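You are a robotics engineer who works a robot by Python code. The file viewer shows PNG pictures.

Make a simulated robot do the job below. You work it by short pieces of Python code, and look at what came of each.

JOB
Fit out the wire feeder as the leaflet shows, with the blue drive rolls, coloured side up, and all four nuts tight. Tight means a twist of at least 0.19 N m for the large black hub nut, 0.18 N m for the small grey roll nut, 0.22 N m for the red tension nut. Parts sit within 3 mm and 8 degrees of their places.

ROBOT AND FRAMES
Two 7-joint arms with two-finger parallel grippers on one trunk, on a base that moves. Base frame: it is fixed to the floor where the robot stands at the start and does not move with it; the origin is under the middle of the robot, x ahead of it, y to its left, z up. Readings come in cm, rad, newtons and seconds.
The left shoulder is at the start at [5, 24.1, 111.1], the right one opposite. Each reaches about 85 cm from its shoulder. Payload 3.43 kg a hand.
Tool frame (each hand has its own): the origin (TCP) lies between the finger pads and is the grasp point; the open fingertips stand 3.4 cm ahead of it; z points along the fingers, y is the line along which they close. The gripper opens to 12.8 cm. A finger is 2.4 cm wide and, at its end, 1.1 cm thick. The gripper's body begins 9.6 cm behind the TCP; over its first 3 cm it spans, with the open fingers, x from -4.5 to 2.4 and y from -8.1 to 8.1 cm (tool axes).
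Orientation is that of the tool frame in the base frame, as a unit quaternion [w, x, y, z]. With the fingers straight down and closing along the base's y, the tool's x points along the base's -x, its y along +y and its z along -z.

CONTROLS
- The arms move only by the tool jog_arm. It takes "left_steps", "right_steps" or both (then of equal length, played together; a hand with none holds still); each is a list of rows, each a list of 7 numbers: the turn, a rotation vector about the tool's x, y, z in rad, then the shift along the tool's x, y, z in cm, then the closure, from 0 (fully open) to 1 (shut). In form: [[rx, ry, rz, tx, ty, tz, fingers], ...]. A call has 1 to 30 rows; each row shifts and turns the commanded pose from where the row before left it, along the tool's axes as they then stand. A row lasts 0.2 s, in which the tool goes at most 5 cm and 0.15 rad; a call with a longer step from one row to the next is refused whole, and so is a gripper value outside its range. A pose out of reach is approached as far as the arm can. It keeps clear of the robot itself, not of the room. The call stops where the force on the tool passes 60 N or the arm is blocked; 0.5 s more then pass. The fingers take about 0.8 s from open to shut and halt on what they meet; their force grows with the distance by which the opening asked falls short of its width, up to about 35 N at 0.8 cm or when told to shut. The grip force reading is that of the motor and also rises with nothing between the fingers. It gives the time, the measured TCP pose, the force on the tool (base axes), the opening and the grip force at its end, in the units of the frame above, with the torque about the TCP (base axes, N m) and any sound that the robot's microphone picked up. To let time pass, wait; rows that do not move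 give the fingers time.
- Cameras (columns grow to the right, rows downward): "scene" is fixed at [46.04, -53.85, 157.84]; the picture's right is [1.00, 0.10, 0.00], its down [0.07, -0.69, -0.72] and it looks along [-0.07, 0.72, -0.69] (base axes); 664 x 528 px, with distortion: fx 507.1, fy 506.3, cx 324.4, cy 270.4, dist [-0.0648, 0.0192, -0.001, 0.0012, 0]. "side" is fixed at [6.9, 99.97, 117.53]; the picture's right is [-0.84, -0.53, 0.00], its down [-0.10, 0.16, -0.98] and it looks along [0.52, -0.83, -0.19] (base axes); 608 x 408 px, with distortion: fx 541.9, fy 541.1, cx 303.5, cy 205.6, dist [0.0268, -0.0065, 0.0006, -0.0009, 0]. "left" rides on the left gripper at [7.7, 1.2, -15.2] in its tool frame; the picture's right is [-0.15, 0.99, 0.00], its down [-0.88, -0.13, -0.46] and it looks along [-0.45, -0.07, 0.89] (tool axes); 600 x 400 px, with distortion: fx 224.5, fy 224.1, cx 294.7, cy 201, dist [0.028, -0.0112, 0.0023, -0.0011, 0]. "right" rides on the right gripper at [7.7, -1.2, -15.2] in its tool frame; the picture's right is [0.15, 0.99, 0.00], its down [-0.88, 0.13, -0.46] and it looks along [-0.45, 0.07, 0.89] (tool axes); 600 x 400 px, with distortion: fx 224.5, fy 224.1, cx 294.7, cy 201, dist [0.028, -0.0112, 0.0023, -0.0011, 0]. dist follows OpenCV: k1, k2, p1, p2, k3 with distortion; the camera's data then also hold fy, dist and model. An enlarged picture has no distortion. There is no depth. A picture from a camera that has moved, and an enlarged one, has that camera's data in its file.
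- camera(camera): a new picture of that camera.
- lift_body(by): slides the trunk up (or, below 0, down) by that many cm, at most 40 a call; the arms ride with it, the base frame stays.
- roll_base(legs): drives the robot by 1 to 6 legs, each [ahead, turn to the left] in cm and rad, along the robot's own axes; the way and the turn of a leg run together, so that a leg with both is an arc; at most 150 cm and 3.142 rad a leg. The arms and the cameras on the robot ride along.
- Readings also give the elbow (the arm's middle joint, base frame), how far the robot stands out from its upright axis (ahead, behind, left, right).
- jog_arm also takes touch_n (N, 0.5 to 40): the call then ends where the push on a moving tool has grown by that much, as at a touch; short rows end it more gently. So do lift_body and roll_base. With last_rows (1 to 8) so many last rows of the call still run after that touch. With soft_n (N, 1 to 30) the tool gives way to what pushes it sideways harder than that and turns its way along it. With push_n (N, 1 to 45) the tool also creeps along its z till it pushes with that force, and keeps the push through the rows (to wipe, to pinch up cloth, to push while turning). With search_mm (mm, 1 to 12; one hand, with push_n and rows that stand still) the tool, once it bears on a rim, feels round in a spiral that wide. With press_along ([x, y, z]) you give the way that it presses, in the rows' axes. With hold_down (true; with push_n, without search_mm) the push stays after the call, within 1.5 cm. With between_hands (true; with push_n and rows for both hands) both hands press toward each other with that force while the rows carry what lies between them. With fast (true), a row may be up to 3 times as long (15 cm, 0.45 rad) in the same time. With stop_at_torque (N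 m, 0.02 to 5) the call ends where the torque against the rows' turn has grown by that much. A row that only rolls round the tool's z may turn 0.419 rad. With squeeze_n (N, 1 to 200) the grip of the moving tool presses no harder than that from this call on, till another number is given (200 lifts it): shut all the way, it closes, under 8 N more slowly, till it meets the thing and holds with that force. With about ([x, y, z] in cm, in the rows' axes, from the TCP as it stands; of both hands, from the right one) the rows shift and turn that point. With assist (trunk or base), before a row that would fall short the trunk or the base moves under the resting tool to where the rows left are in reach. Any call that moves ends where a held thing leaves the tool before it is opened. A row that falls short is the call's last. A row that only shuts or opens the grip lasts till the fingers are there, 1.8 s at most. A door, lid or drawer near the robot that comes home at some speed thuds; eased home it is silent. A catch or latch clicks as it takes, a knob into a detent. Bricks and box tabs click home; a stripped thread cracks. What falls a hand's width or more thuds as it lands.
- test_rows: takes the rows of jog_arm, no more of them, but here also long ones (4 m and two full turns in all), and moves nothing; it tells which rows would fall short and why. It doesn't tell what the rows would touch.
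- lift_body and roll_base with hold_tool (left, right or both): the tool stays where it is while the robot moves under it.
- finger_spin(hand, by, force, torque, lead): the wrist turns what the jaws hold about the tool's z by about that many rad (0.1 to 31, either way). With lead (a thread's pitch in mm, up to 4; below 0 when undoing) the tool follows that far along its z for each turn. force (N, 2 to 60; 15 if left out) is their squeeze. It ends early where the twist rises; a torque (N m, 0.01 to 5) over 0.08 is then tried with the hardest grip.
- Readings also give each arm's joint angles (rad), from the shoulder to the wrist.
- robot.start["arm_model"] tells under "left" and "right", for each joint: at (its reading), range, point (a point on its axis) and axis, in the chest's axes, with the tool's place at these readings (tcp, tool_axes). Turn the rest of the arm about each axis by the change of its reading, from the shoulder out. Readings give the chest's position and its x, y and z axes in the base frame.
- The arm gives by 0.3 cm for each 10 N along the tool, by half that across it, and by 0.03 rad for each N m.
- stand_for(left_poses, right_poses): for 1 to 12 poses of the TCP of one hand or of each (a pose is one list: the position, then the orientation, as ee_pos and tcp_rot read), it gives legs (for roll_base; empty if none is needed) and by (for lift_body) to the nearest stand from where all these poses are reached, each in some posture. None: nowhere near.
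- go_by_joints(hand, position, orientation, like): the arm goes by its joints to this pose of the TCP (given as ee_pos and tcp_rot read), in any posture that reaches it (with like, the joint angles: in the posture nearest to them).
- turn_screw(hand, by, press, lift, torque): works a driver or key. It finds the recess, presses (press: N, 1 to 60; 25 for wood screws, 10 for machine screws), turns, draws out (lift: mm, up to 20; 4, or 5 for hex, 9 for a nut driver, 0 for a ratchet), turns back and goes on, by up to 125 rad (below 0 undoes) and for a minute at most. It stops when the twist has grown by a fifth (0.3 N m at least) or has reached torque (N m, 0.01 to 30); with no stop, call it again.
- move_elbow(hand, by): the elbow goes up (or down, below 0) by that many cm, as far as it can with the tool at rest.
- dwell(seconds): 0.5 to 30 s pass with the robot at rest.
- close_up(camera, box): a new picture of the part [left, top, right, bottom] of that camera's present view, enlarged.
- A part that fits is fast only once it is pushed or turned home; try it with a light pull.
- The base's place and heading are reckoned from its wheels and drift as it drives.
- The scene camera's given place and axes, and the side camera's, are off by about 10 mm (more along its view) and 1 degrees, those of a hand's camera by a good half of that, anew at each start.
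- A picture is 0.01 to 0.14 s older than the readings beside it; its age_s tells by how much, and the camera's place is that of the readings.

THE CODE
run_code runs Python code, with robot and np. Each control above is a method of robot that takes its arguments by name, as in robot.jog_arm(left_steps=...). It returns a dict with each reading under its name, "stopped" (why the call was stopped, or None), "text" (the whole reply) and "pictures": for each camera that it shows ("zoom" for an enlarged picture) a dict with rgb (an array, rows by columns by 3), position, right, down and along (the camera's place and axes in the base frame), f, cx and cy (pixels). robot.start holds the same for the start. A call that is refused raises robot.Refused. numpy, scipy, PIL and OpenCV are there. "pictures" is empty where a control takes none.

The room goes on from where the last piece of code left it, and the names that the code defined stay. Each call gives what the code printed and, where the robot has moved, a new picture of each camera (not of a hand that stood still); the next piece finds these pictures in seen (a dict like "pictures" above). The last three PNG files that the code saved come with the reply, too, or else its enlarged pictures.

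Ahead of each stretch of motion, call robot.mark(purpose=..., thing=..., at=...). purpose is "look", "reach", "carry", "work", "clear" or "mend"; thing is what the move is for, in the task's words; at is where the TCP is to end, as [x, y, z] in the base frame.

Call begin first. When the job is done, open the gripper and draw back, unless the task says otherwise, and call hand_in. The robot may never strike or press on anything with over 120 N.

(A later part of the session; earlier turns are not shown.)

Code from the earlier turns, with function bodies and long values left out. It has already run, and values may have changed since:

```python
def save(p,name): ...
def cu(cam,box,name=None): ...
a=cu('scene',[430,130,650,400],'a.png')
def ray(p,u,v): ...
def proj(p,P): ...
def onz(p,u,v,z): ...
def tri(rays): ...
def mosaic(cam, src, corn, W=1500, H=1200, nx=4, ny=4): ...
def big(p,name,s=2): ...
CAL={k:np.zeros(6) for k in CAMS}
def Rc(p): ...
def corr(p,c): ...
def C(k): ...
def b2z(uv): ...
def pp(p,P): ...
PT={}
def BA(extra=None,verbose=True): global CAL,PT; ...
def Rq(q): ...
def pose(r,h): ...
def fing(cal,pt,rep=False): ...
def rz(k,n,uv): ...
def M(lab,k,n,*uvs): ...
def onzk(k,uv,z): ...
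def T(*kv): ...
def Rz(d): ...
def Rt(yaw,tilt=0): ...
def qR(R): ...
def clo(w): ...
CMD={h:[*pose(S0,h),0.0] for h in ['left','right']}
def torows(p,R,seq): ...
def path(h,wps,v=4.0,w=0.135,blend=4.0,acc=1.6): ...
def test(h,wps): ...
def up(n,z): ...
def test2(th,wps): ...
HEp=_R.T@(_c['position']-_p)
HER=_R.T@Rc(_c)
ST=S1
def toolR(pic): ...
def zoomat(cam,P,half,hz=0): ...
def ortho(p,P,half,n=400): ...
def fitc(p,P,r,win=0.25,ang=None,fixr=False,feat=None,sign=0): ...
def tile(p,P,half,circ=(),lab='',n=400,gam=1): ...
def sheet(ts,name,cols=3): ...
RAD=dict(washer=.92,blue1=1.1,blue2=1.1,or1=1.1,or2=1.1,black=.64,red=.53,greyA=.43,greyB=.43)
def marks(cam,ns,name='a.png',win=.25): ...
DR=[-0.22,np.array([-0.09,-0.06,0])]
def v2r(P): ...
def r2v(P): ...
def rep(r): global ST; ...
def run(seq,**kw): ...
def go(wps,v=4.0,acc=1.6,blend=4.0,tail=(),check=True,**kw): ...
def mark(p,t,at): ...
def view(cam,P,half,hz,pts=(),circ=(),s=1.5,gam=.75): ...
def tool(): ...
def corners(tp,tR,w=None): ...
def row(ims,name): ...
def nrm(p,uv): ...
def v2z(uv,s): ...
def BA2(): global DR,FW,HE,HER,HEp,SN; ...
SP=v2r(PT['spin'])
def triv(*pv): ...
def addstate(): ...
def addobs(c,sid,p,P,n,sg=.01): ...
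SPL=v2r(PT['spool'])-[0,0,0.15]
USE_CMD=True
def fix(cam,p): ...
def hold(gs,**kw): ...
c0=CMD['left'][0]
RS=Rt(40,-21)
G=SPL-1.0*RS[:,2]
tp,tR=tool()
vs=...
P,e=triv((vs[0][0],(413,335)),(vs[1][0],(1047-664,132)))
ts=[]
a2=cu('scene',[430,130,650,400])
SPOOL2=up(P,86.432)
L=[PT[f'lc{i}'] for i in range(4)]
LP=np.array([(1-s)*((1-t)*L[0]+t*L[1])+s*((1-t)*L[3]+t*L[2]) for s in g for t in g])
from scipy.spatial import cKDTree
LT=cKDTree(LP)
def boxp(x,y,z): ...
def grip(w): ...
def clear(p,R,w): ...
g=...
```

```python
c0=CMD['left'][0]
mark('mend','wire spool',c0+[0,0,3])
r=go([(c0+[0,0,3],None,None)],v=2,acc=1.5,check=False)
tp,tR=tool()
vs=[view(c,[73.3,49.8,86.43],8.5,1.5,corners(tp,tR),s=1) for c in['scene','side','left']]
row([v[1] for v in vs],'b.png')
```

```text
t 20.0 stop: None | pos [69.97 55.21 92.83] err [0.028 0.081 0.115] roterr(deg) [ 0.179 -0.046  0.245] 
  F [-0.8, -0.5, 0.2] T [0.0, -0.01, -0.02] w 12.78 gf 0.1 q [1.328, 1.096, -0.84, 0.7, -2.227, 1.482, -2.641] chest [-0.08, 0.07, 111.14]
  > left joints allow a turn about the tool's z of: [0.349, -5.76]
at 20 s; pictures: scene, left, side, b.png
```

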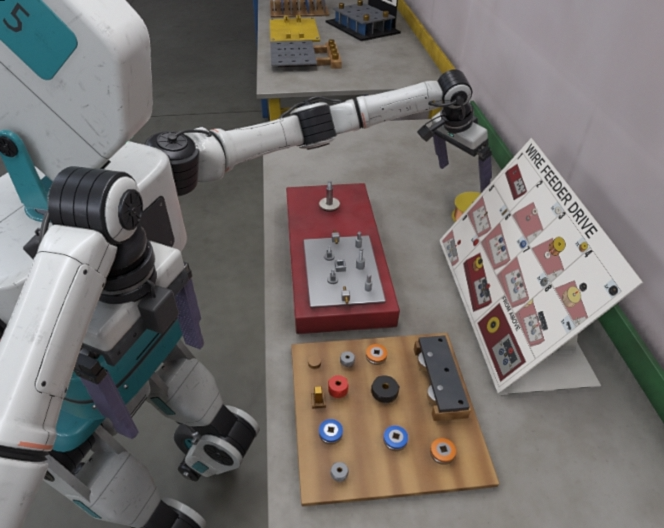

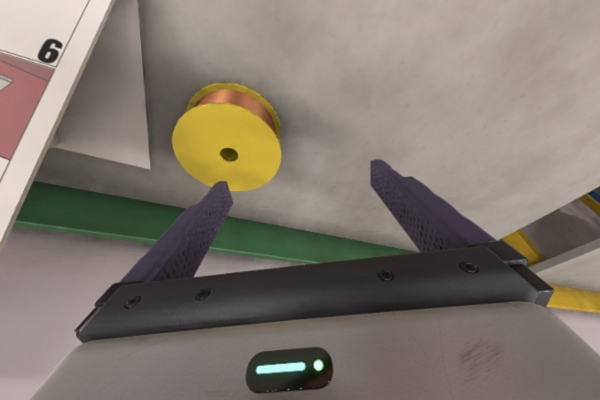

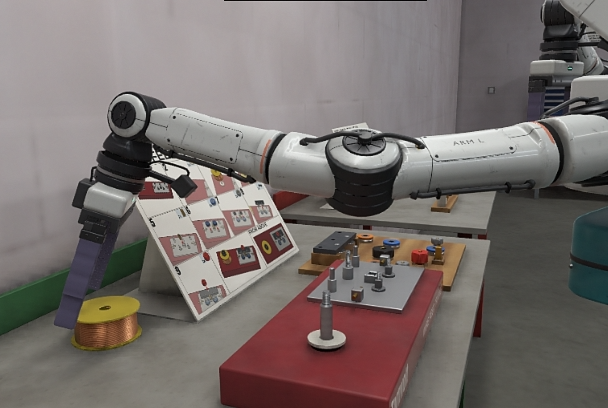

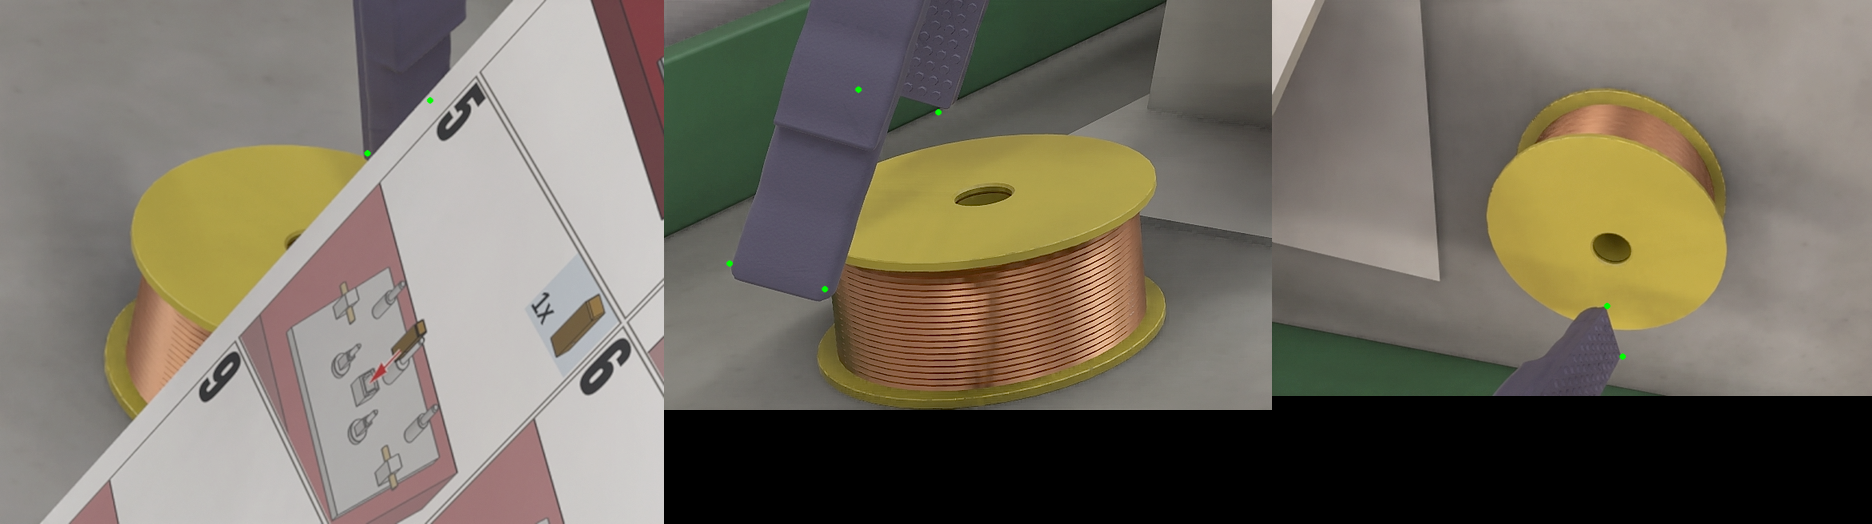

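```python
P,e=triv((vs[2][0],(1612.5-1272,249)),(vs[1][0],(984-664,195)));print(P,e)
ts=[]
for c in ['scene','side','left']:
    p=zoomat(c,up(P,86.432),5.5);ts.append(tile(p,up(P,86.432),5.5,[(P,4.95),(P,.9)],c,n=500))
sheet(ts,'a.png',3)
SPOOL2=up(P,86.432)
pl=fix('left',robot.camera(camera='left')['pictures']['left'])
print('edge in hand cam',proj(pl,[L[3]*(1-s)+L[0]*s for s in(.1,.3,.5,.7)]))
print('stand corner',onz(pl,150,168,82.1),onz(pl,137,5,82.1))
for yaw in [-20,-10,0,10,20,30]:
  for t in [25,35,45,55]:
    o=[]
    for y2,t2 in [(yaw,-t),(yaw+180,t)]:
        R=Rt(y2,t2);g=SPOOL2-[0,0,.15]-1.5*R[:,2]
        mid=[(np.array([62,56,97.]),Rt((40+y2)/2,0 if t2>0 else t2))]
        tx=test('left',mid+[(v2r(g)+[0,0,5],R),(v2r(g),R)])
        o.append((round(float(min(clear(g+[0,0,h],R,11.6) for h in(0,2,4,6))),1),'ok' if tx.startswith('every') else tx[27:75]))
    print(yaw,t,o)
```

```text
[72.929 50.246 86.543] [0.12, 0.12]
edge in hand cam [[111.081 -19.235]
 [ 72.219  61.516]
 [ 22.967 165.015]
 [-37.989 300.497]]
stand corner [83.12  43.443 82.1  ] [67.117 40.568 82.1  ]
-20 25 [(2.0, ' row 2, 3 (row 2: joint 7 at its end (1 is at th'), (2.0, ' row 2 (row 2: the arm is stretched; short by 12')]
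-20 35 [(2.2, ' row 2, 3 (row 2: joint 7 at its end (1 is at th'), (2.2, ' row 2 (row 2: joint 4 at its end (1 is at the s')]
-20 45 [(2.1, ' row 2, 3 (row 2: joint 7 at its end (1 is at th'), (2.1, ' row 2 (row 2: the arm is stretched; short by 12')]
-20 55 [(2.1, ' row 2, 3 (row 2: joint 7 at its end (1 is at th'), (2.1, ' row 2 (row 2: the arm is stretched; short by 11')]
-10 25 [(1.8, ' row 2, 3 (row 2: joint 7 at its end (1 is at th'), (1.8, ' row 2 (row 2: the arm is stretched; short by 13')]
-10 35 [(1.9, ' row 2, 3 (row 2: joint 7 at its end (1 is at th'), (1.9, ' row 2 (row 2: the arm is stretched; short by 12')]
-10 45 [(1.9, ' row 2, 3 (row 2: joint 7 at its end (1 is at th'), (1.9, 'ok')]
-10 55 [(1.9, ' row 2, 3 (row 2: joint 7 at its end (1 is at th'), (1.9, 'ok')]
0 25 [(1.3, ' row 2, 3 (row 2: joint 7 at its end (1 is at th'), (1.3, 'ok')]
0 35 [(1.5, ' row 2, 3 (row 2: joint 7 at its end (1 is at th'), (1.5, 'ok')]
0 45 [(1.6, 'ok'), (1.6, 'ok')]
0 55 [(1.7, 'ok'), (1.7, 'ok')]
10 25 [(0.9, 'ok'), (0.9, 'ok')]
10 35 [(0.9, 'ok'), (0.9, 'ok')]
10 45 [(1.0, 'ok'), (1.0, 'ok')]
10 55 [(1.0, 'ok'), (1.0, 'ok')]
20 25 [(0.3, 'ok'), (0.3, 'ok')]
20 35 [(0.1, 'ok'), (0.1, 'ok')]
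20 45 [(0.2, 'ok'), (0.2, 'ok')]
20 55 [(0.1, 'ok'), (0.1, 'ok')]
30 25 [(0.1, 'ok'), (0.1, 'ok')]
30 35 [(0.2, 'ok'), (0.2, 'ok')]
30 45 [(0.1, 'ok'), (0.1, 'ok')]
30 55 [(0.1, 'ok'), (0.1, 'ok')]
at 20 s; pictures: scene, side, a.png
```

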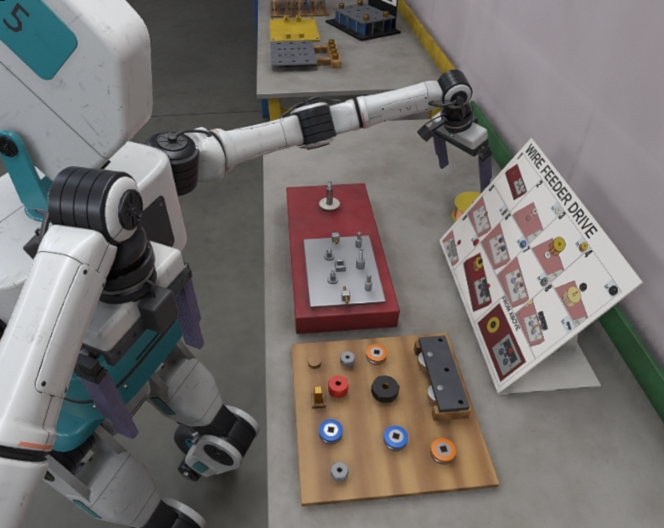

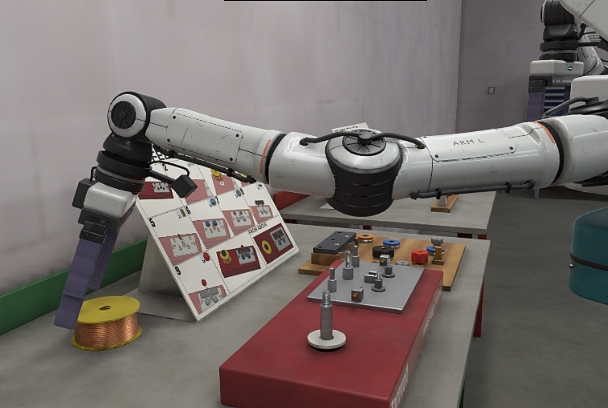

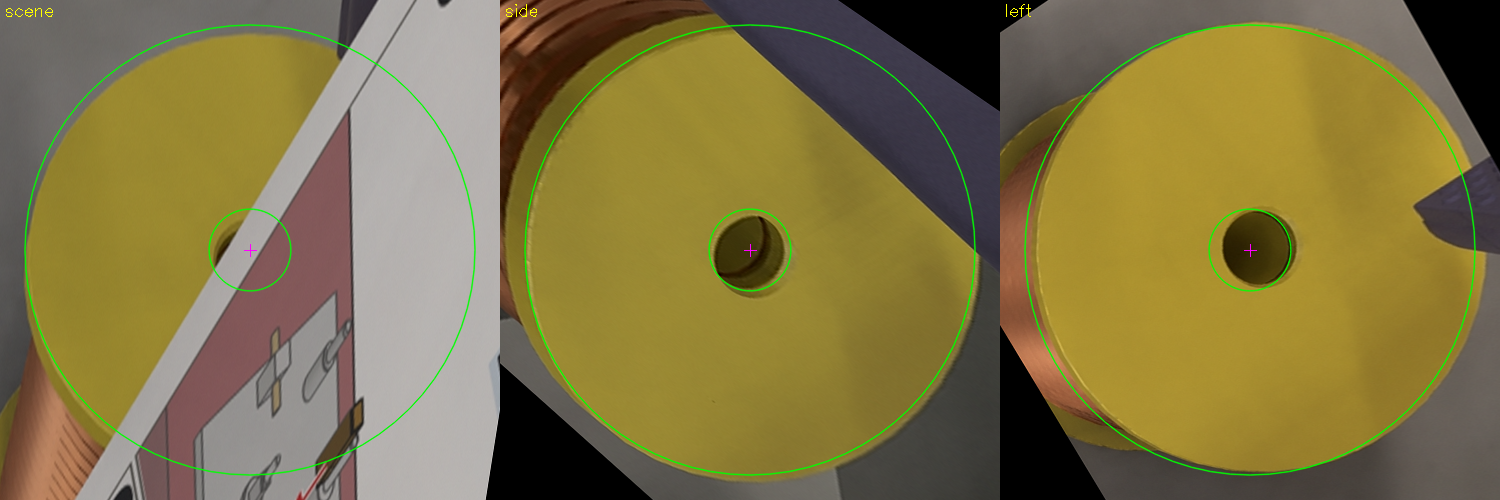

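```python
SPOOL2=np.array([73.0,50.06,86.432])
tp,tR=tool()
for uv in [(77,338),(538,297),(108,285),(488,248)]:
    o,d=ray(pl,*uv);o=tR.T@(o-tp);d=tR.T@d;print(uv,o+d*(2.4-o[0])/d[0])
ed=[L[3]*(1-s)+L[0]*s for s in np.linspace(0,1,21)]
v1=view('left',ed[7],7,3,ed,s=1.3);v2=view('side',ed[6],9,6,ed,s=1.3)
row([v1[1],v2[1]],'b.png')
def grip(w): 
    return np.vstack([boxp((-1.2,1.2),(-w/2-1.2,w/2+1.2),(-1,3.4)),boxp((-1.2,1.2),(-w/2-1.6,w/2+1.6),(-8,-1)),boxp((-1.6,1.6),(-w/2-1.9,w/2+1.9),(-11,-7)),boxp((-2.5,2.5),(-7.2,7.2),(-16,-9.6)),boxp((-6,0),(-2.5,2.5),(-16,-9.6)),boxp((0,10.5),(-2,4),(-19,-13)),boxp((-5,5),(-5,5),(-28,-16))])
for yaw,t in [(10,25),(10,30),(6,30),(6,35),(3,35),(3,40),(0,40),(0,45)]:
    R=Rt(yaw,-t);g=SPOOL2-[0,0,.15]-1.5*R[:,2]
    tx=test('left',[(v2r(g)+[0,0,5],R),(v2r(g),R),(v2r(g)+[-5,4,8],R),(up(SP,101)-1.5*Rt(60,-t)[:,2],Rt(60,-t)),(up(SP,92.2)-1.5*Rt(60,-t)[:,2],Rt(60,-t))])
    print(yaw,t,[round(float(clear(g+[0,0,h],R,11.3)),1) for h in(0,2,4,6)],tx[:90])
```

```text
(77, 338) [  2.4    -6.092 -11.594]
(538, 297) [  2.4     6.087 -11.64 ]
(108, 285) [ 2.4   -6.739 -9.611]
(488, 248) [ 2.4    6.24  -9.822]
10 25 [1.0, 1.0, 1.3, 1.3] every row is in reach
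10 30 [1.0, 1.1, 1.3, 1.3] every row is in reach
6 30 [1.2, 1.5, 1.4, 1.4] left hand would fall short: row 3 (row 3: joint 7 at its end (1 is at the shoulder); short
6 35 [1.3, 1.6, 1.5, 1.4] left hand would fall short: row 5 (row 5: joint 4 at its end (1 is at the shoulder); short
3 35 [1.6, 1.7, 1.6, 1.6] left hand would fall short: row 3, 5 (row 3: joint 7 at its end (1 is at the shoulder); sh
3 40 [1.8, 1.7, 1.6, 1.5] left hand would fall short: row 3, 4, 5 (row 3: joint 7 at its end (1 is at the shoulder);
0 40 [2.1, 1.9, 1.8, 1.7] left hand would fall short: row 1, 2, 3, 4, 5 (row 1: joint 7 at its end (1 is at the shou
0 45 [2.1, 2.0, 1.9, 1.7] left hand would fall short: row 3, 4, 5 (row 3: joint 7 at its end (1 is at the shoulder);
at 20 s; pictures: scene, side, b.png
```

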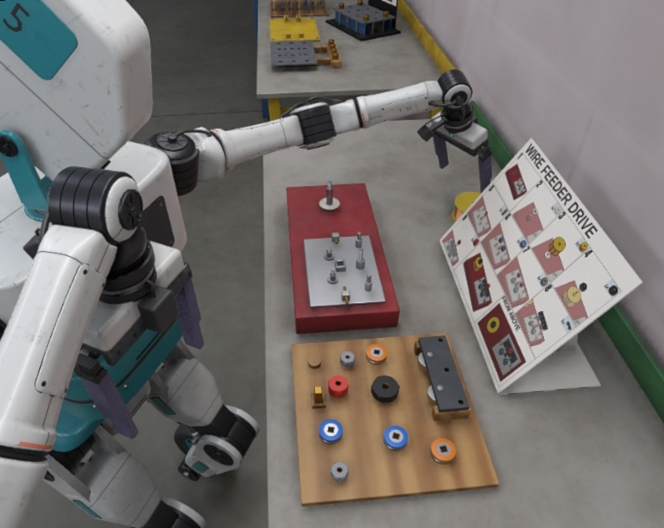

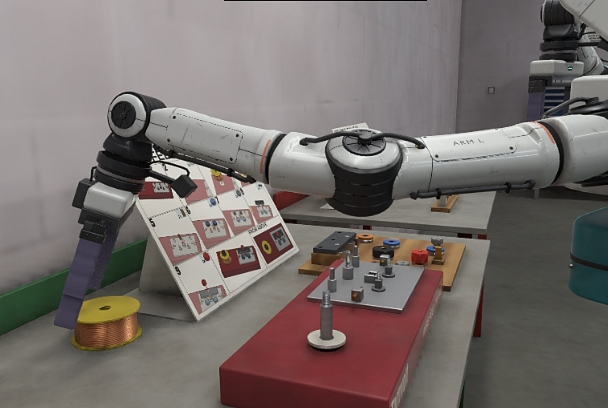

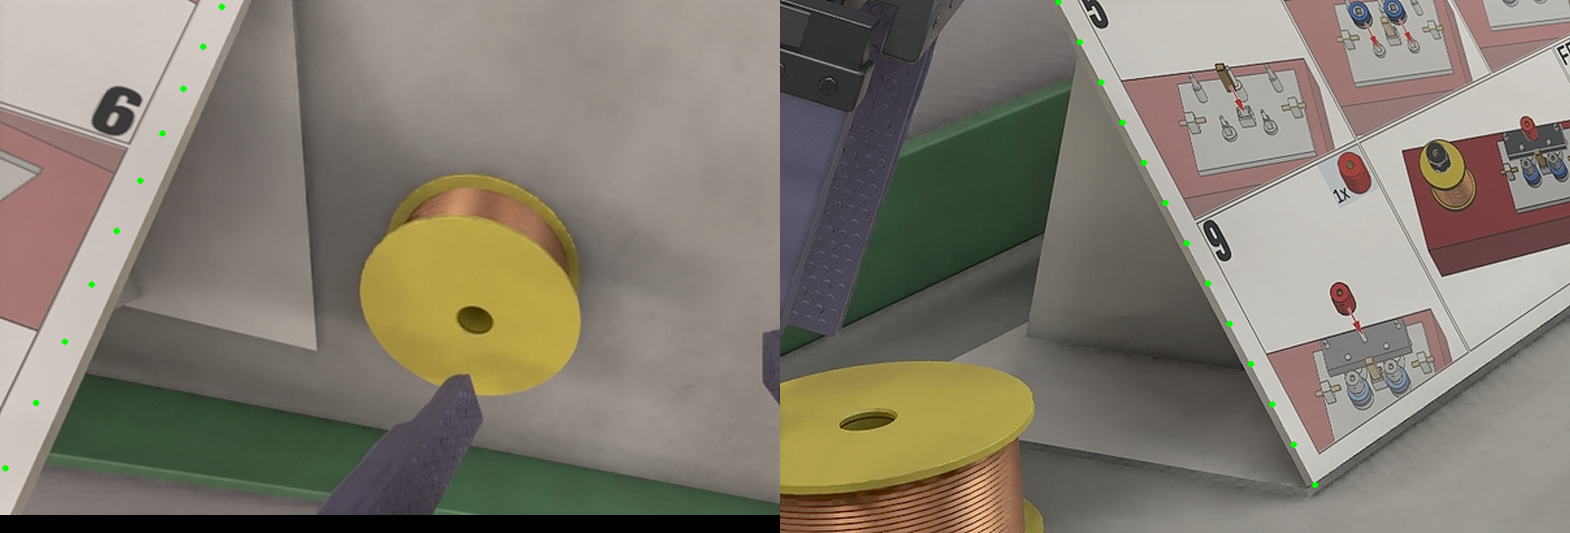

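```python
RS=Rt(9,-28);G=v2r(SPOOL2)+[.17,.23,-.15]-1.5*RS[:,2]
wps=[(G+[-.8,2,4],Rt(12,-27),clo(11.6)),(G+[0,0,3.2],RS,clo(11.5))]
print([round(float(clear(r2v(p)-[.17,.23,0],R,12.8*(1-g))),1) for p,R,g in path('left',wps,v=1.5,acc=.6)])
mark('mend','wire spool',G)
r=go(wps,v=1.5,acc=.6)
tp,tR=tool()
vs=[view(c,SPOOL2,8.5,1.5,corners(tp,tR),[(SPOOL2,.9),(SPOOL2,4.95)],s=1) for c in['scene','side','left']]
row([v[1] for v in vs],'b.png')
p=zoomat('left',SPOOL2,5.6);print(fitc(p,SPOOL2+[.17,.23,0],4.95,.3,ang=range(-80,80,4),fixr=True))
```

```text
[5.0, 4.6, 4.2, 3.8, 3.2, 2.2, 1.5, 1.2]
t 22.4 stop: None | pos [72.6  49.87 90.89] err [-0.129  0.104  0.084] roterr(deg) [0.116 0.02  0.017] 
  F [-0.3, 0.9, 0.6] T [0.0, 0.0, -0.01] w 11.69 gf 0.2 q [1.223, 1.222, -0.981, 0.934, -1.888, 1.227, -3.011] chest [-0.08, 0.08, 111.13]
  > left joints allow a turn about the tool's z of: [0.0, -6.109]
(array([73.324, 50.186, 86.432]), 4.95, 1.0)
at 22 s; pictures: scene, left, side, b.png
```

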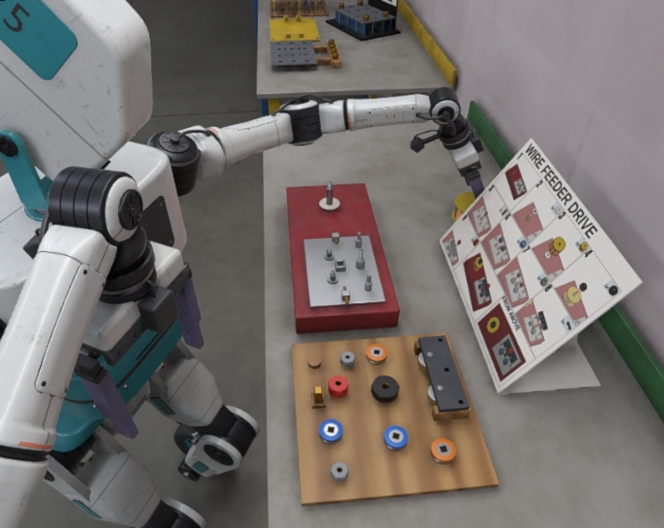

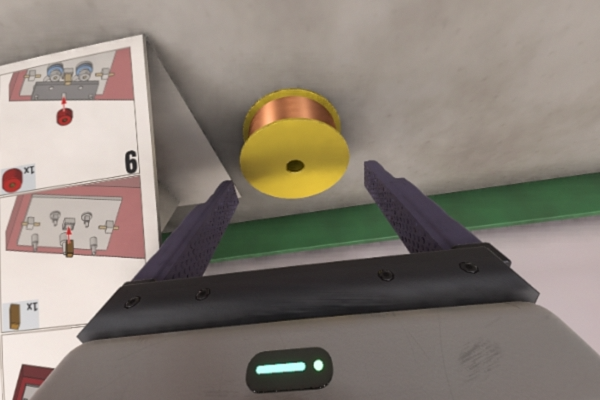

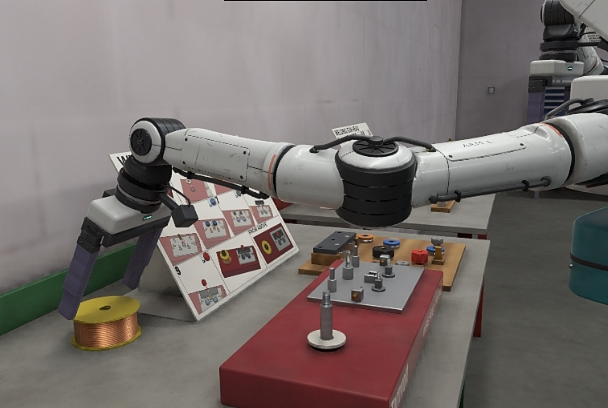

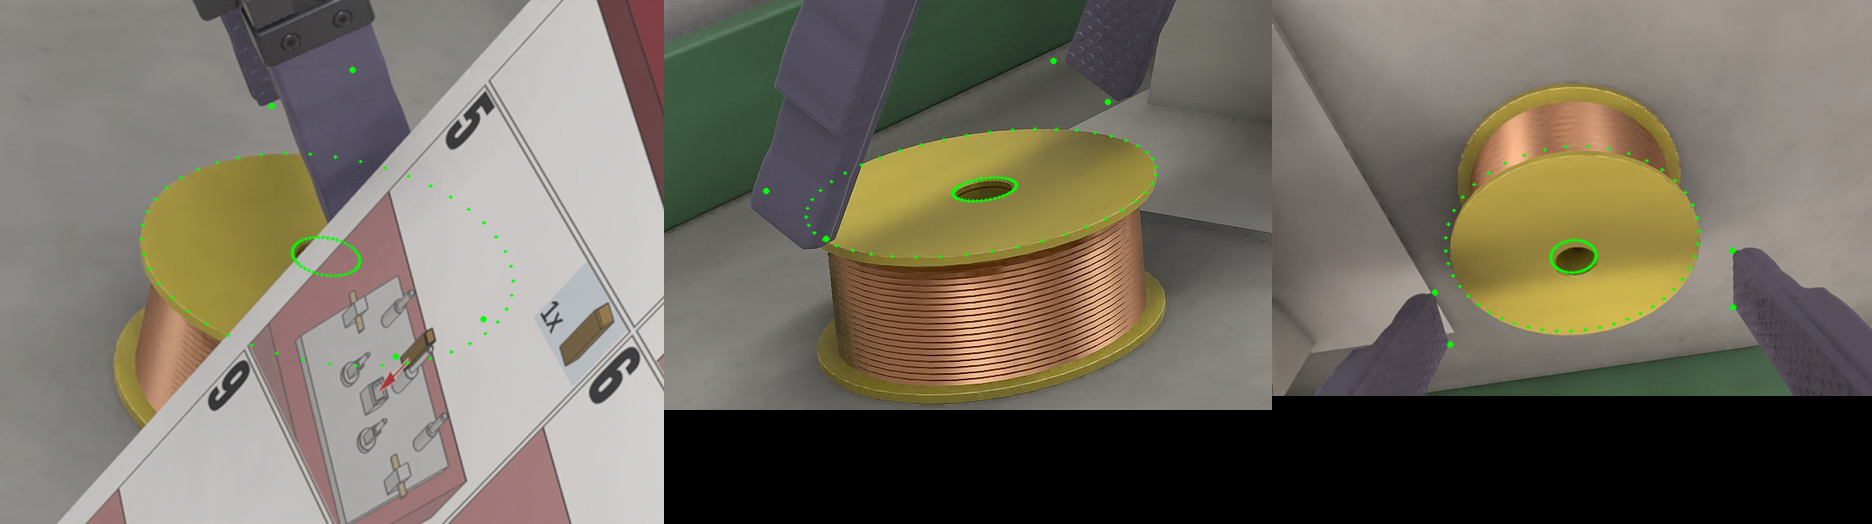

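```python
G=v2r([73.26,50.19,86.432])+[0,0,-.2]-1.5*RS[:,2]
mark('reach','wire spool',G)
r=go([(G,RS,clo(11.4))],v=1.2,acc=.6,tail=[1,1])
tp,tR=tool()
vs=[view(c,SPOOL2,7.5,1.5,corners(tp,tR),[(SPOOL2,.9),(SPOOL2,4.95)],s=1) for c in['scene','side','left']]
row([v[1] for v in vs],'b.png')
```

```text
t 24.9 stop: None | pos [72.7  49.85 87.6 ] err [-0.12   0.185  0.044] roterr(deg) [ 0.244 -0.193  0.04 ] 
  F [-1.2, 0.3, -0.9] T [-0.02, 0.05, -0.03] w 9.87 gf 34.7 q [1.147, 1.216, -0.99, 0.927, -1.862, 1.138, -3.002] chest [-0.08, 0.08, 111.13]
  > left joints allow a turn about the tool's z of: [0.0, -6.109]
at 25 s; pictures: scene, left, side, b.png
```

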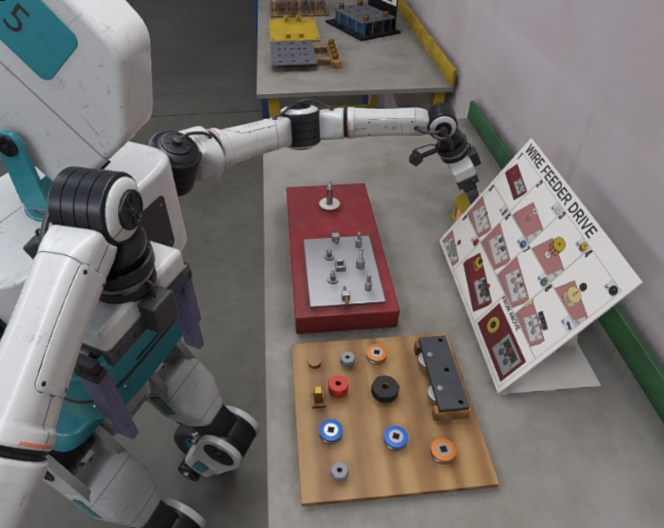

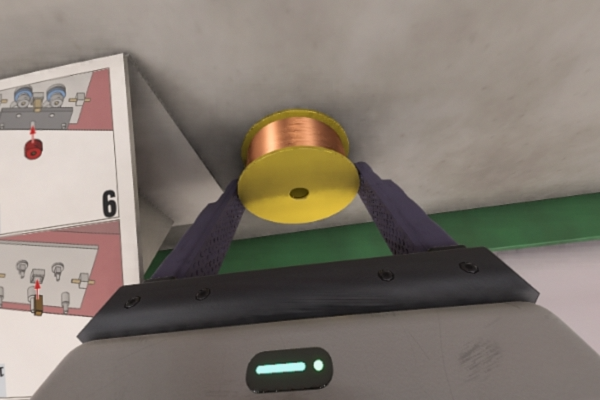

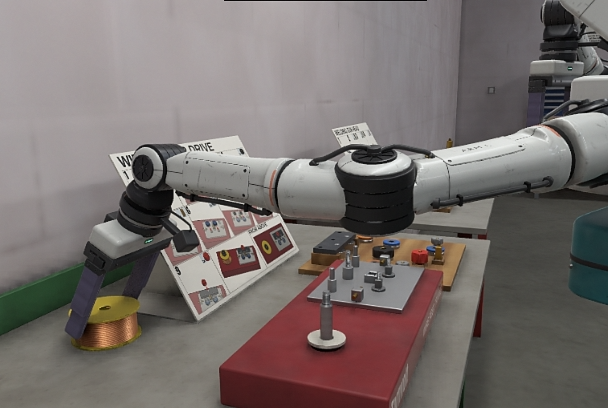

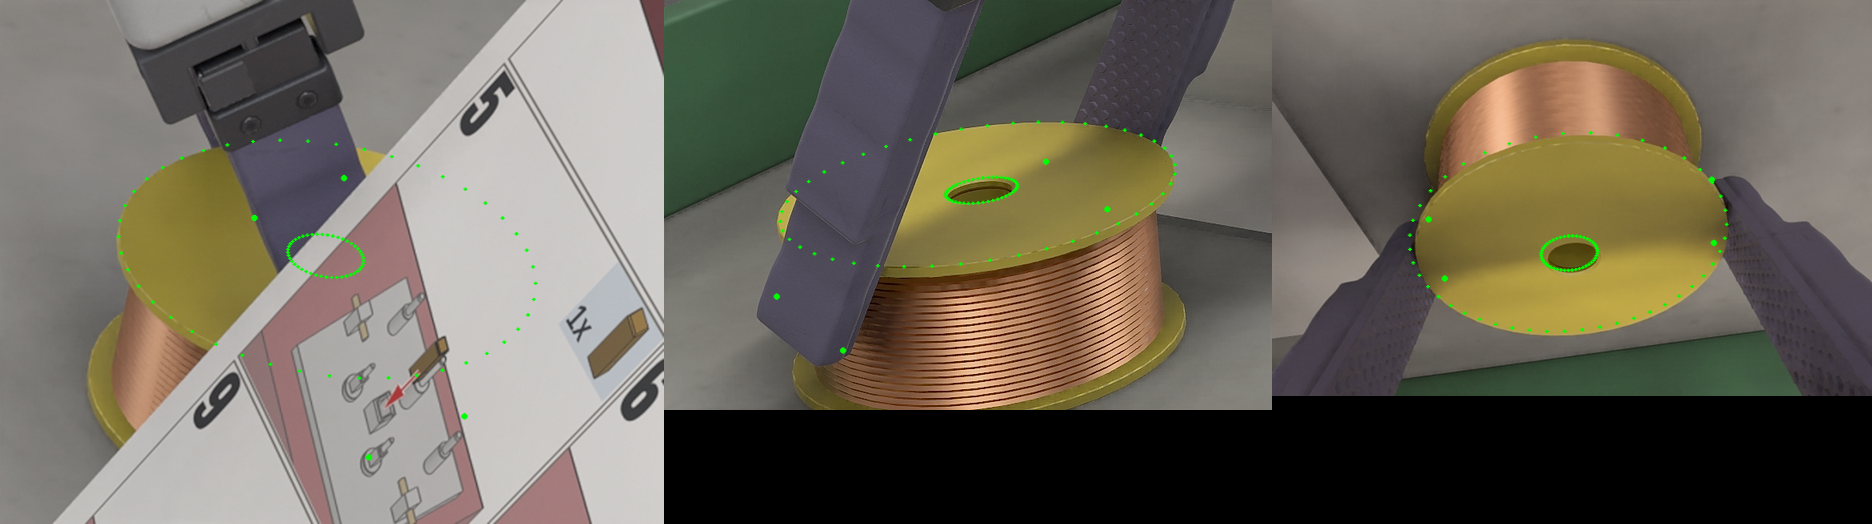

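```python
def sp(c,yaw): R=Rt(yaw,-28);return (np.array(c,float)-1.5*R[:,2],R,1)
g0=G+1.5*RS[:,2];SPc=SP+[0,.12,0]
wps=[sp(g0+[-.3,2,4],12),sp(g0+[-12,5,13],35),sp(up(SPc,101.3)+[2,1,0],95),sp(up(SPc,99.3),100)]
sq=path('left',wps,v=3.5,acc=1.0);print(len(sq),[round(float(clear(r2v(p)-[.2,.15,0],R,10)),1) for p,R,g in sq])
mark('carry','wire spool',sp(up(SPc,92.2),100)[0])
r=go(wps,v=3.5,acc=1.0)
tp,tR=tool();sc_=tp+1.5*tR[:,2]+[0,0,.2]
vs=[view(c,sc_-[0,0,3],6,3.5,[PT['spin']],[(sc_,.9),(sc_,4.95),(sc_-[0,0,4.5],4.95)],s=1) for c in['scene','side','left']]
row([v[1] for v in vs],'b.png');print(sc_)
```

```text
18 [1.9, 2.5, 3.6, 4.7, 6.3, 8.0, 9.9, 11.5, 12.7, 14.0, 15.6, 17.4, 19.4, 21.5, 23.7, 24.8, 25.2, 25.3]
t 29.1 stop: None | pos [ 38.31  43.92 100.57] err [-0.139  0.153 -0.054] roterr(deg) [ 0.117 -0.279 -0.123] 
  F [-0.3, 0.2, -5.3] T [-0.05, -0.06, 0.0] w 9.87 gf 34.3 q [0.6, 2.002, -0.461, 2.176, -1.515, 1.88, -0.761] chest [-0.02, 0.04, 111.19]
  > left joints allow a turn about the tool's z of: [2.094, -3.84]
[38.108 44.697 99.503]
at 29 s; pictures: scene, left, side, b.png
```

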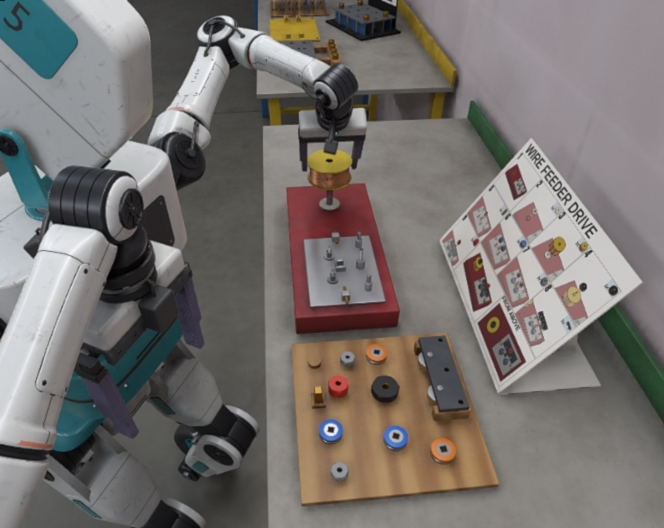

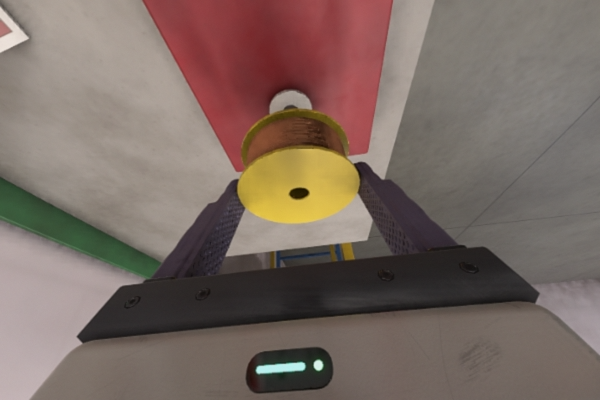

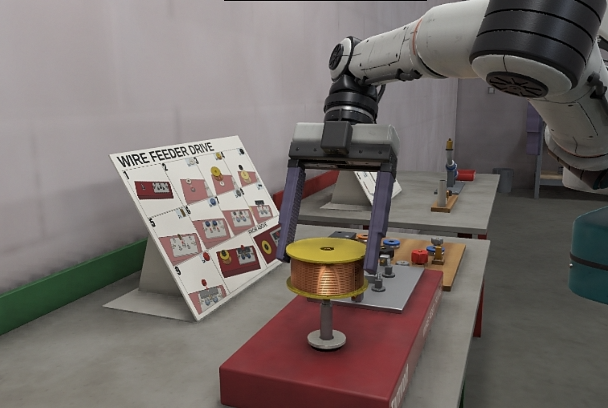

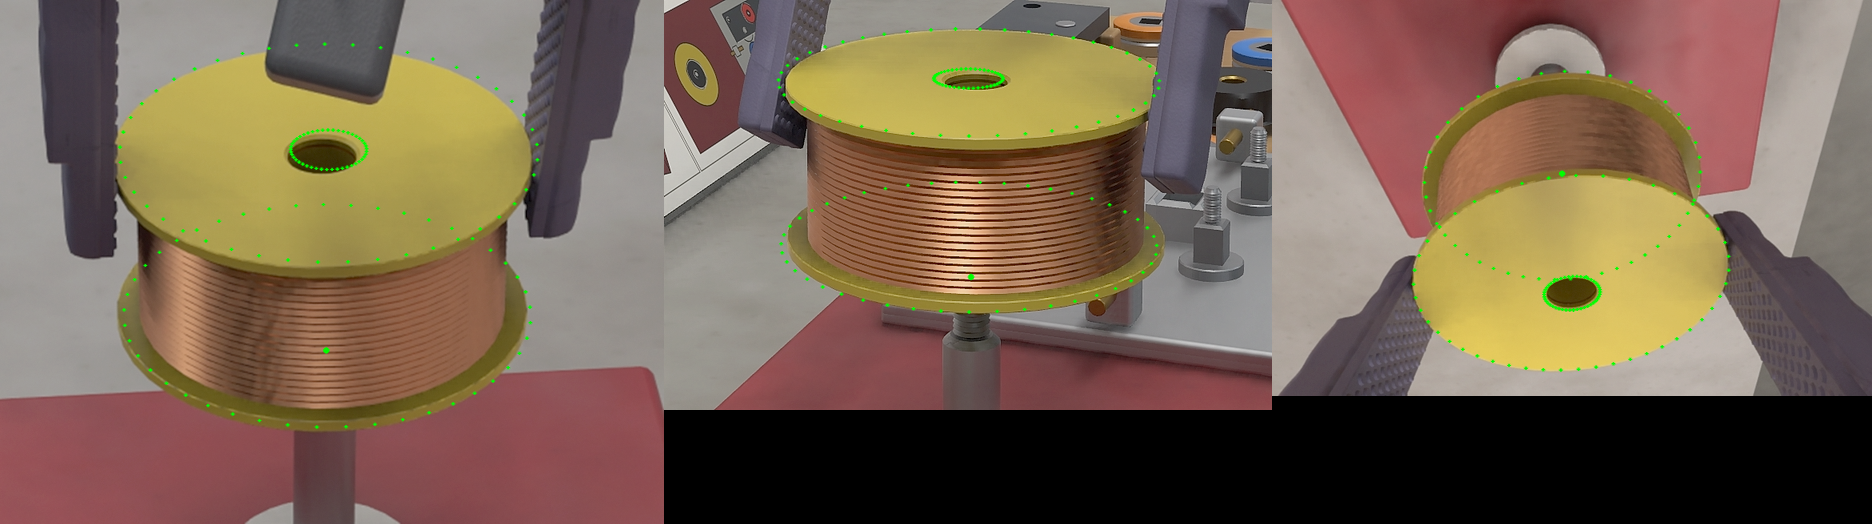

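```python
P,e=triv((vs[0][0],(324.5,154)),(vs[1][0],(974-664,81)));print('top',P,e,P-PT['spin'])
def midxy(*pe):
    A=[];bb=[];rr=[]
    for p,l,r_ in pe:
        o,d1=ray(p,*l);_,d2=ray(p,*r_);d1=d1[:2]/np.linalg.norm(d1[:2]);d2=d2[:2]/np.linalg.norm(d2[:2]);d=d1+d2;n=np.array([-d[1],d[0]])/np.linalg.norm(d)
        A.append(n);bb.append(n@o[:2]);rr.append((o[:2],np.linalg.norm(d1-d2)/2))
    c=np.linalg.lstsq(np.array(A),np.array(bb),rcond=None)[0]
    return c,[round(float(np.linalg.norm(c-o)*s),3) for o,s in rr]
cb,rr=midxy((vs[0][0],(117,305),(527,305)),(vs[1][0],(787.5-664,238),(1164.5-664,238)));print('bottom',cb-PT['spin'][:2],rr)
cs_,rr=midxy((vs[0][0],(294,460),(355,460)),(vs[1][0],(943-664,370),(1001-664,370)));print('spindle',cs_-PT['spin'][:2],rr)
```

```text
top [38.01  44.587 99.417] [0.02, 0.02] [-0.09   0.016  5.423]
bottom [-0.097 -0.087] [4.969, 4.973]
spindle [-0.004 -0.072] [0.76, 0.777]
at 29 s; pictures: none, as the robot has not moved
```

```python
c0=CMD['left'][0]+[0.09,0.02,0]
r=go([(c0-[0,0,1.0],None,None),(c0-[0,0,7.2],None,None)],v=1.0,acc=.5,blend=.5,touch_n=12)
sc_=up('spin',92.37)
vs=[view(c,sc_-[0,0,2],6,3.5,[PT['spin']],[(sc_,.9),(sc_,4.95),(sc_-[0,0,4.5],4.95)],s=1) for c in['scene','side','left']]
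row([v[1] for v in vs],'b.png')
```

```text
t 32.5 stop: None | pos [38.42 43.85 93.49] err [-0.119  0.063  0.066] roterr(deg) [ 0.206 -0.173 -0.177] 
  F [-0.6, 2.0, 0.9] T [-0.02, 0.13, 0.0] w 9.87 gf 34.6 q [0.429, 2.028, -0.572, 2.227, -1.607, 1.63, -0.663] chest [-0.1, -0.02, 111.13]
  > left joints allow a turn about the tool's z of: [2.269, -3.665]
at 33 s; pictures: scene, left, side, b.png
```

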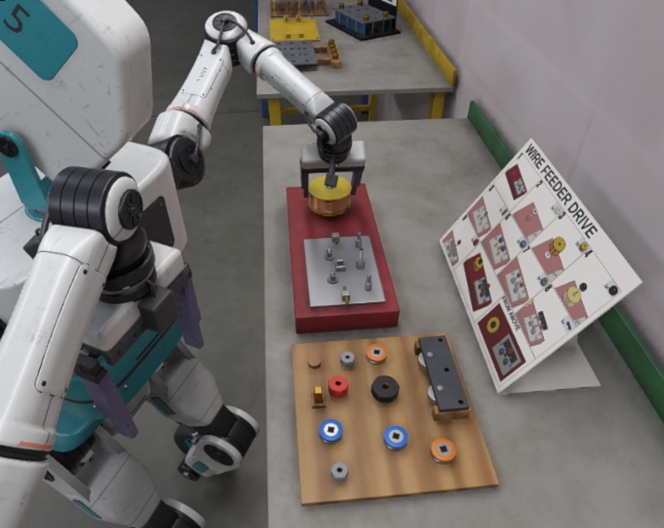

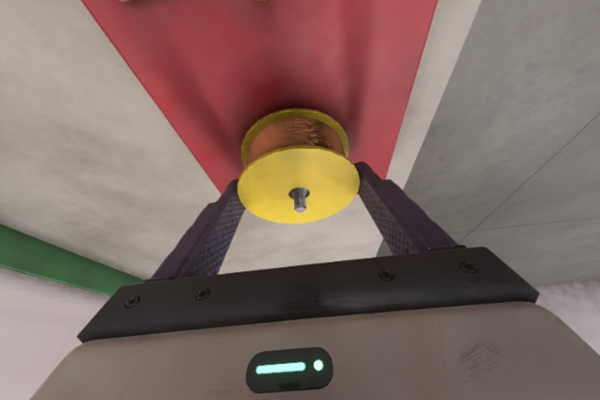

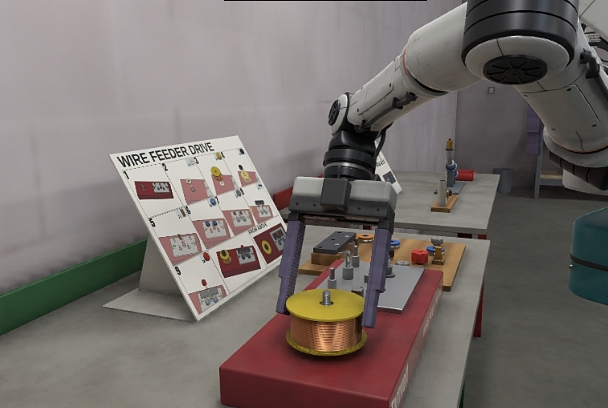

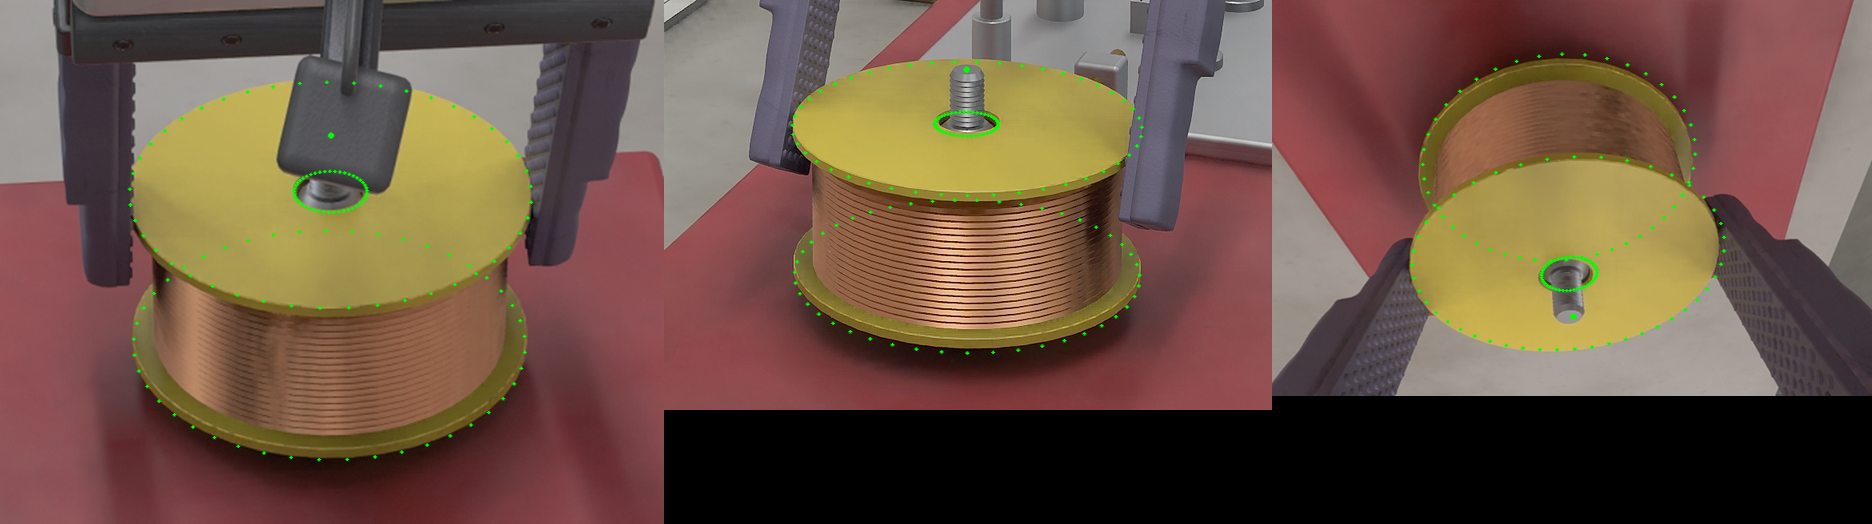

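```python
c0=CMD['left'][0]
mark('clear','wire spool',c0+[0,0,7])
hold([clo(11.5)])
B=v2r(PT['black'])
mark('reach','black hub nut',up(B,87.25))
r=go([(c0+[0,-1,7],Rt(100,-24),clo(11.5)),(up(B,98)+[-1,5,0],Rt(123),clo(7)),(up(B,90.8),Rt(125),clo(6.6))],blend=4,acc=1.2)
RAD['black']=2.19
def look_part(n,win=.25,name='b.png'):
    ts=[];o={}
    for c in ['left','scene']:
        p=zoomat(c,PT[n],2.8);c_,r_,q=fitc(p,PT[n],RAD[n],win if c=='left' else .1);print(c,c_,c_-PT[n],round(r_,3),q);ts.append(tile(p,PT[n],2.8,[(c_,r_)],c,n=500,gam=.7));o[c]=c_
    sheet(ts,name,2);return o
o=look_part('black')
```

```text
t 34.7 stop: None | pos [38.48 43.7  93.55] err [-0.059 -0.087  0.126] roterr(deg) [ 0.198 -0.312 -0.301] 
  F [-0.2, -0.3, 0.6] T [0.03, 0.01, -0.02] w 11.48 gf 0.1 q [0.429, 2.028, -0.572, 2.227, -1.604, 1.63, -0.663] chest [-0.09, -0.04, 111.12]
  > left joints allow a turn about the tool's z of: [2.269, -3.665]
Traceback (most recent call last):
  File "code35", line 7, in <module>
    r=go([(c0+[0,-1,7],Rt(100,-24),clo(11.5)),(up(B,98)+[-1,5,0],Rt(123),clo(7)),(up(B,90.8),Rt(125),clo(6.6))],blend=4,acc=1.2)
  File "code17", line 24, in go
    t=robot.test_rows(left_steps=torows(CMD['left'][0],CMD['left'][1],seq))['text'];assert t.startswith('every'),t
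                                                                                           ~~~~~~~~~~~~^^^^^^^^^
AssertionError: left hand would fall short: row 16, 17, 18 (row 16: joint 1, 2 at its end (1 is at the shoulder); short by 1.6 cm and 0.0 rad; another posture of the arm reaches the last pose; with assist the robot looks for a place from which the rows are in reach)
at 35 s; pictures: scene, left, side
```

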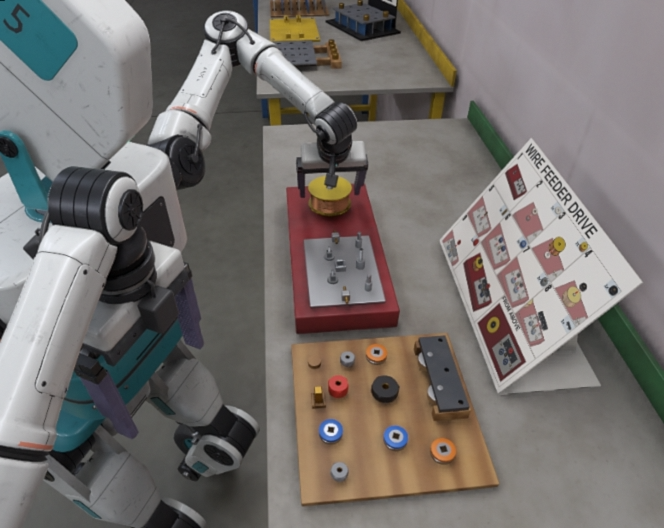

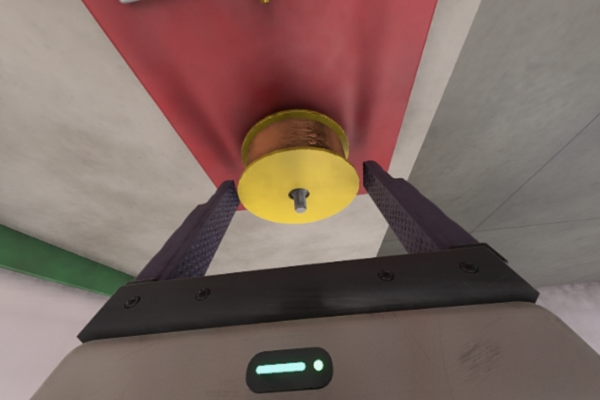

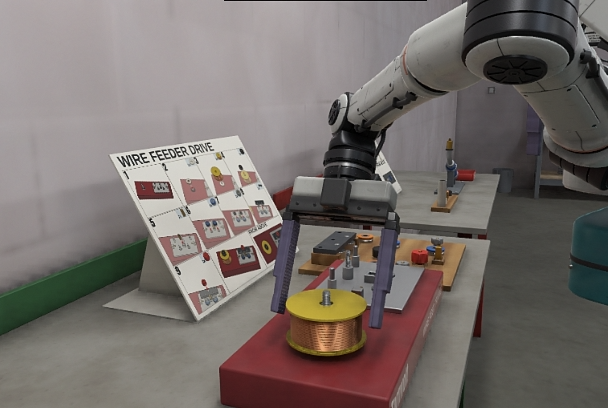

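```python
def tp_(wps,**kw):
    seq=path('left',wps,**kw);return len(seq),robot.test_rows(left_steps=torows(CMD['left'][0],CMD['left'][1],seq))['text'][:150]
print(ST['left_elbow'])
for lab,w in dict(
 a=[(c0+[0,0,7.5],Rt(100,-10),None),(up(B,98)+[-1,5,0],Rt(123),None),(up(B,87.2),Rt(125),None)],
 b=[(c0+[0,0,7.5],Rt(100,0),None),(up(B,98)+[-1,5,0],Rt(123),None),(up(B,87.2),Rt(125),None)],
 c=[(c0+[0,0,7.5],Rt(100,-10),None),(up(B,98)+[-1,5,0],Rt(66),None),(up(B,87.2),Rt(65),None)],
 d=[(c0+[0,0,7.5],Rt(100,-15),None),([53,25,100],Rt(110),None),(up(B,98)+[0,4,0],Rt(123),None),(up(B,87.2),Rt(125),None)],
 e=[(c0+[0,0,7.5],Rt(100,-15),None),([40,20,100],Rt(110),None),(up(B,98)+[0,4,0],Rt(123),None),(up(B,87.2),Rt(125),None)],
 ).items(): print(lab,tp_(w,acc=1.2))
```

```text
[16.93, 49.65, 123.46]
a (20, 'left hand would fall short: row 17, 18, 19 (row 17: joint 1, 2 at its end (1 is at the shoulder); short by 3.7 cm and 0.017 rad; another posture of th')
b (22, 'left hand would fall short: row 18, 19, 20, 21 (row 18: joint 1, 2 at its end (1 is at the shoulder); short by 0.5 cm and 0.0 rad; another posture of ')
c (20, 'left hand would fall short: row 17, 18, 19 (row 17: joint 1, 2 at its end (1 is at the shoulder); short by 3.9 cm and 0.0 rad; another posture of the ')
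d (21, 'left hand would fall short: row 17, 18, 19, 20 (row 17: joint 1, 2 at its end (1 is at the shoulder); short by 1.2 cm and 0.0 rad; another posture of ')
e (20, 'left hand would fall short: row 16, 17, 18, 19 (row 16: joint 1, 2 at its end (1 is at the shoulder); short by 1.0 cm and 0.0 rad; another posture of ')
at 35 s; pictures: scene, side
```

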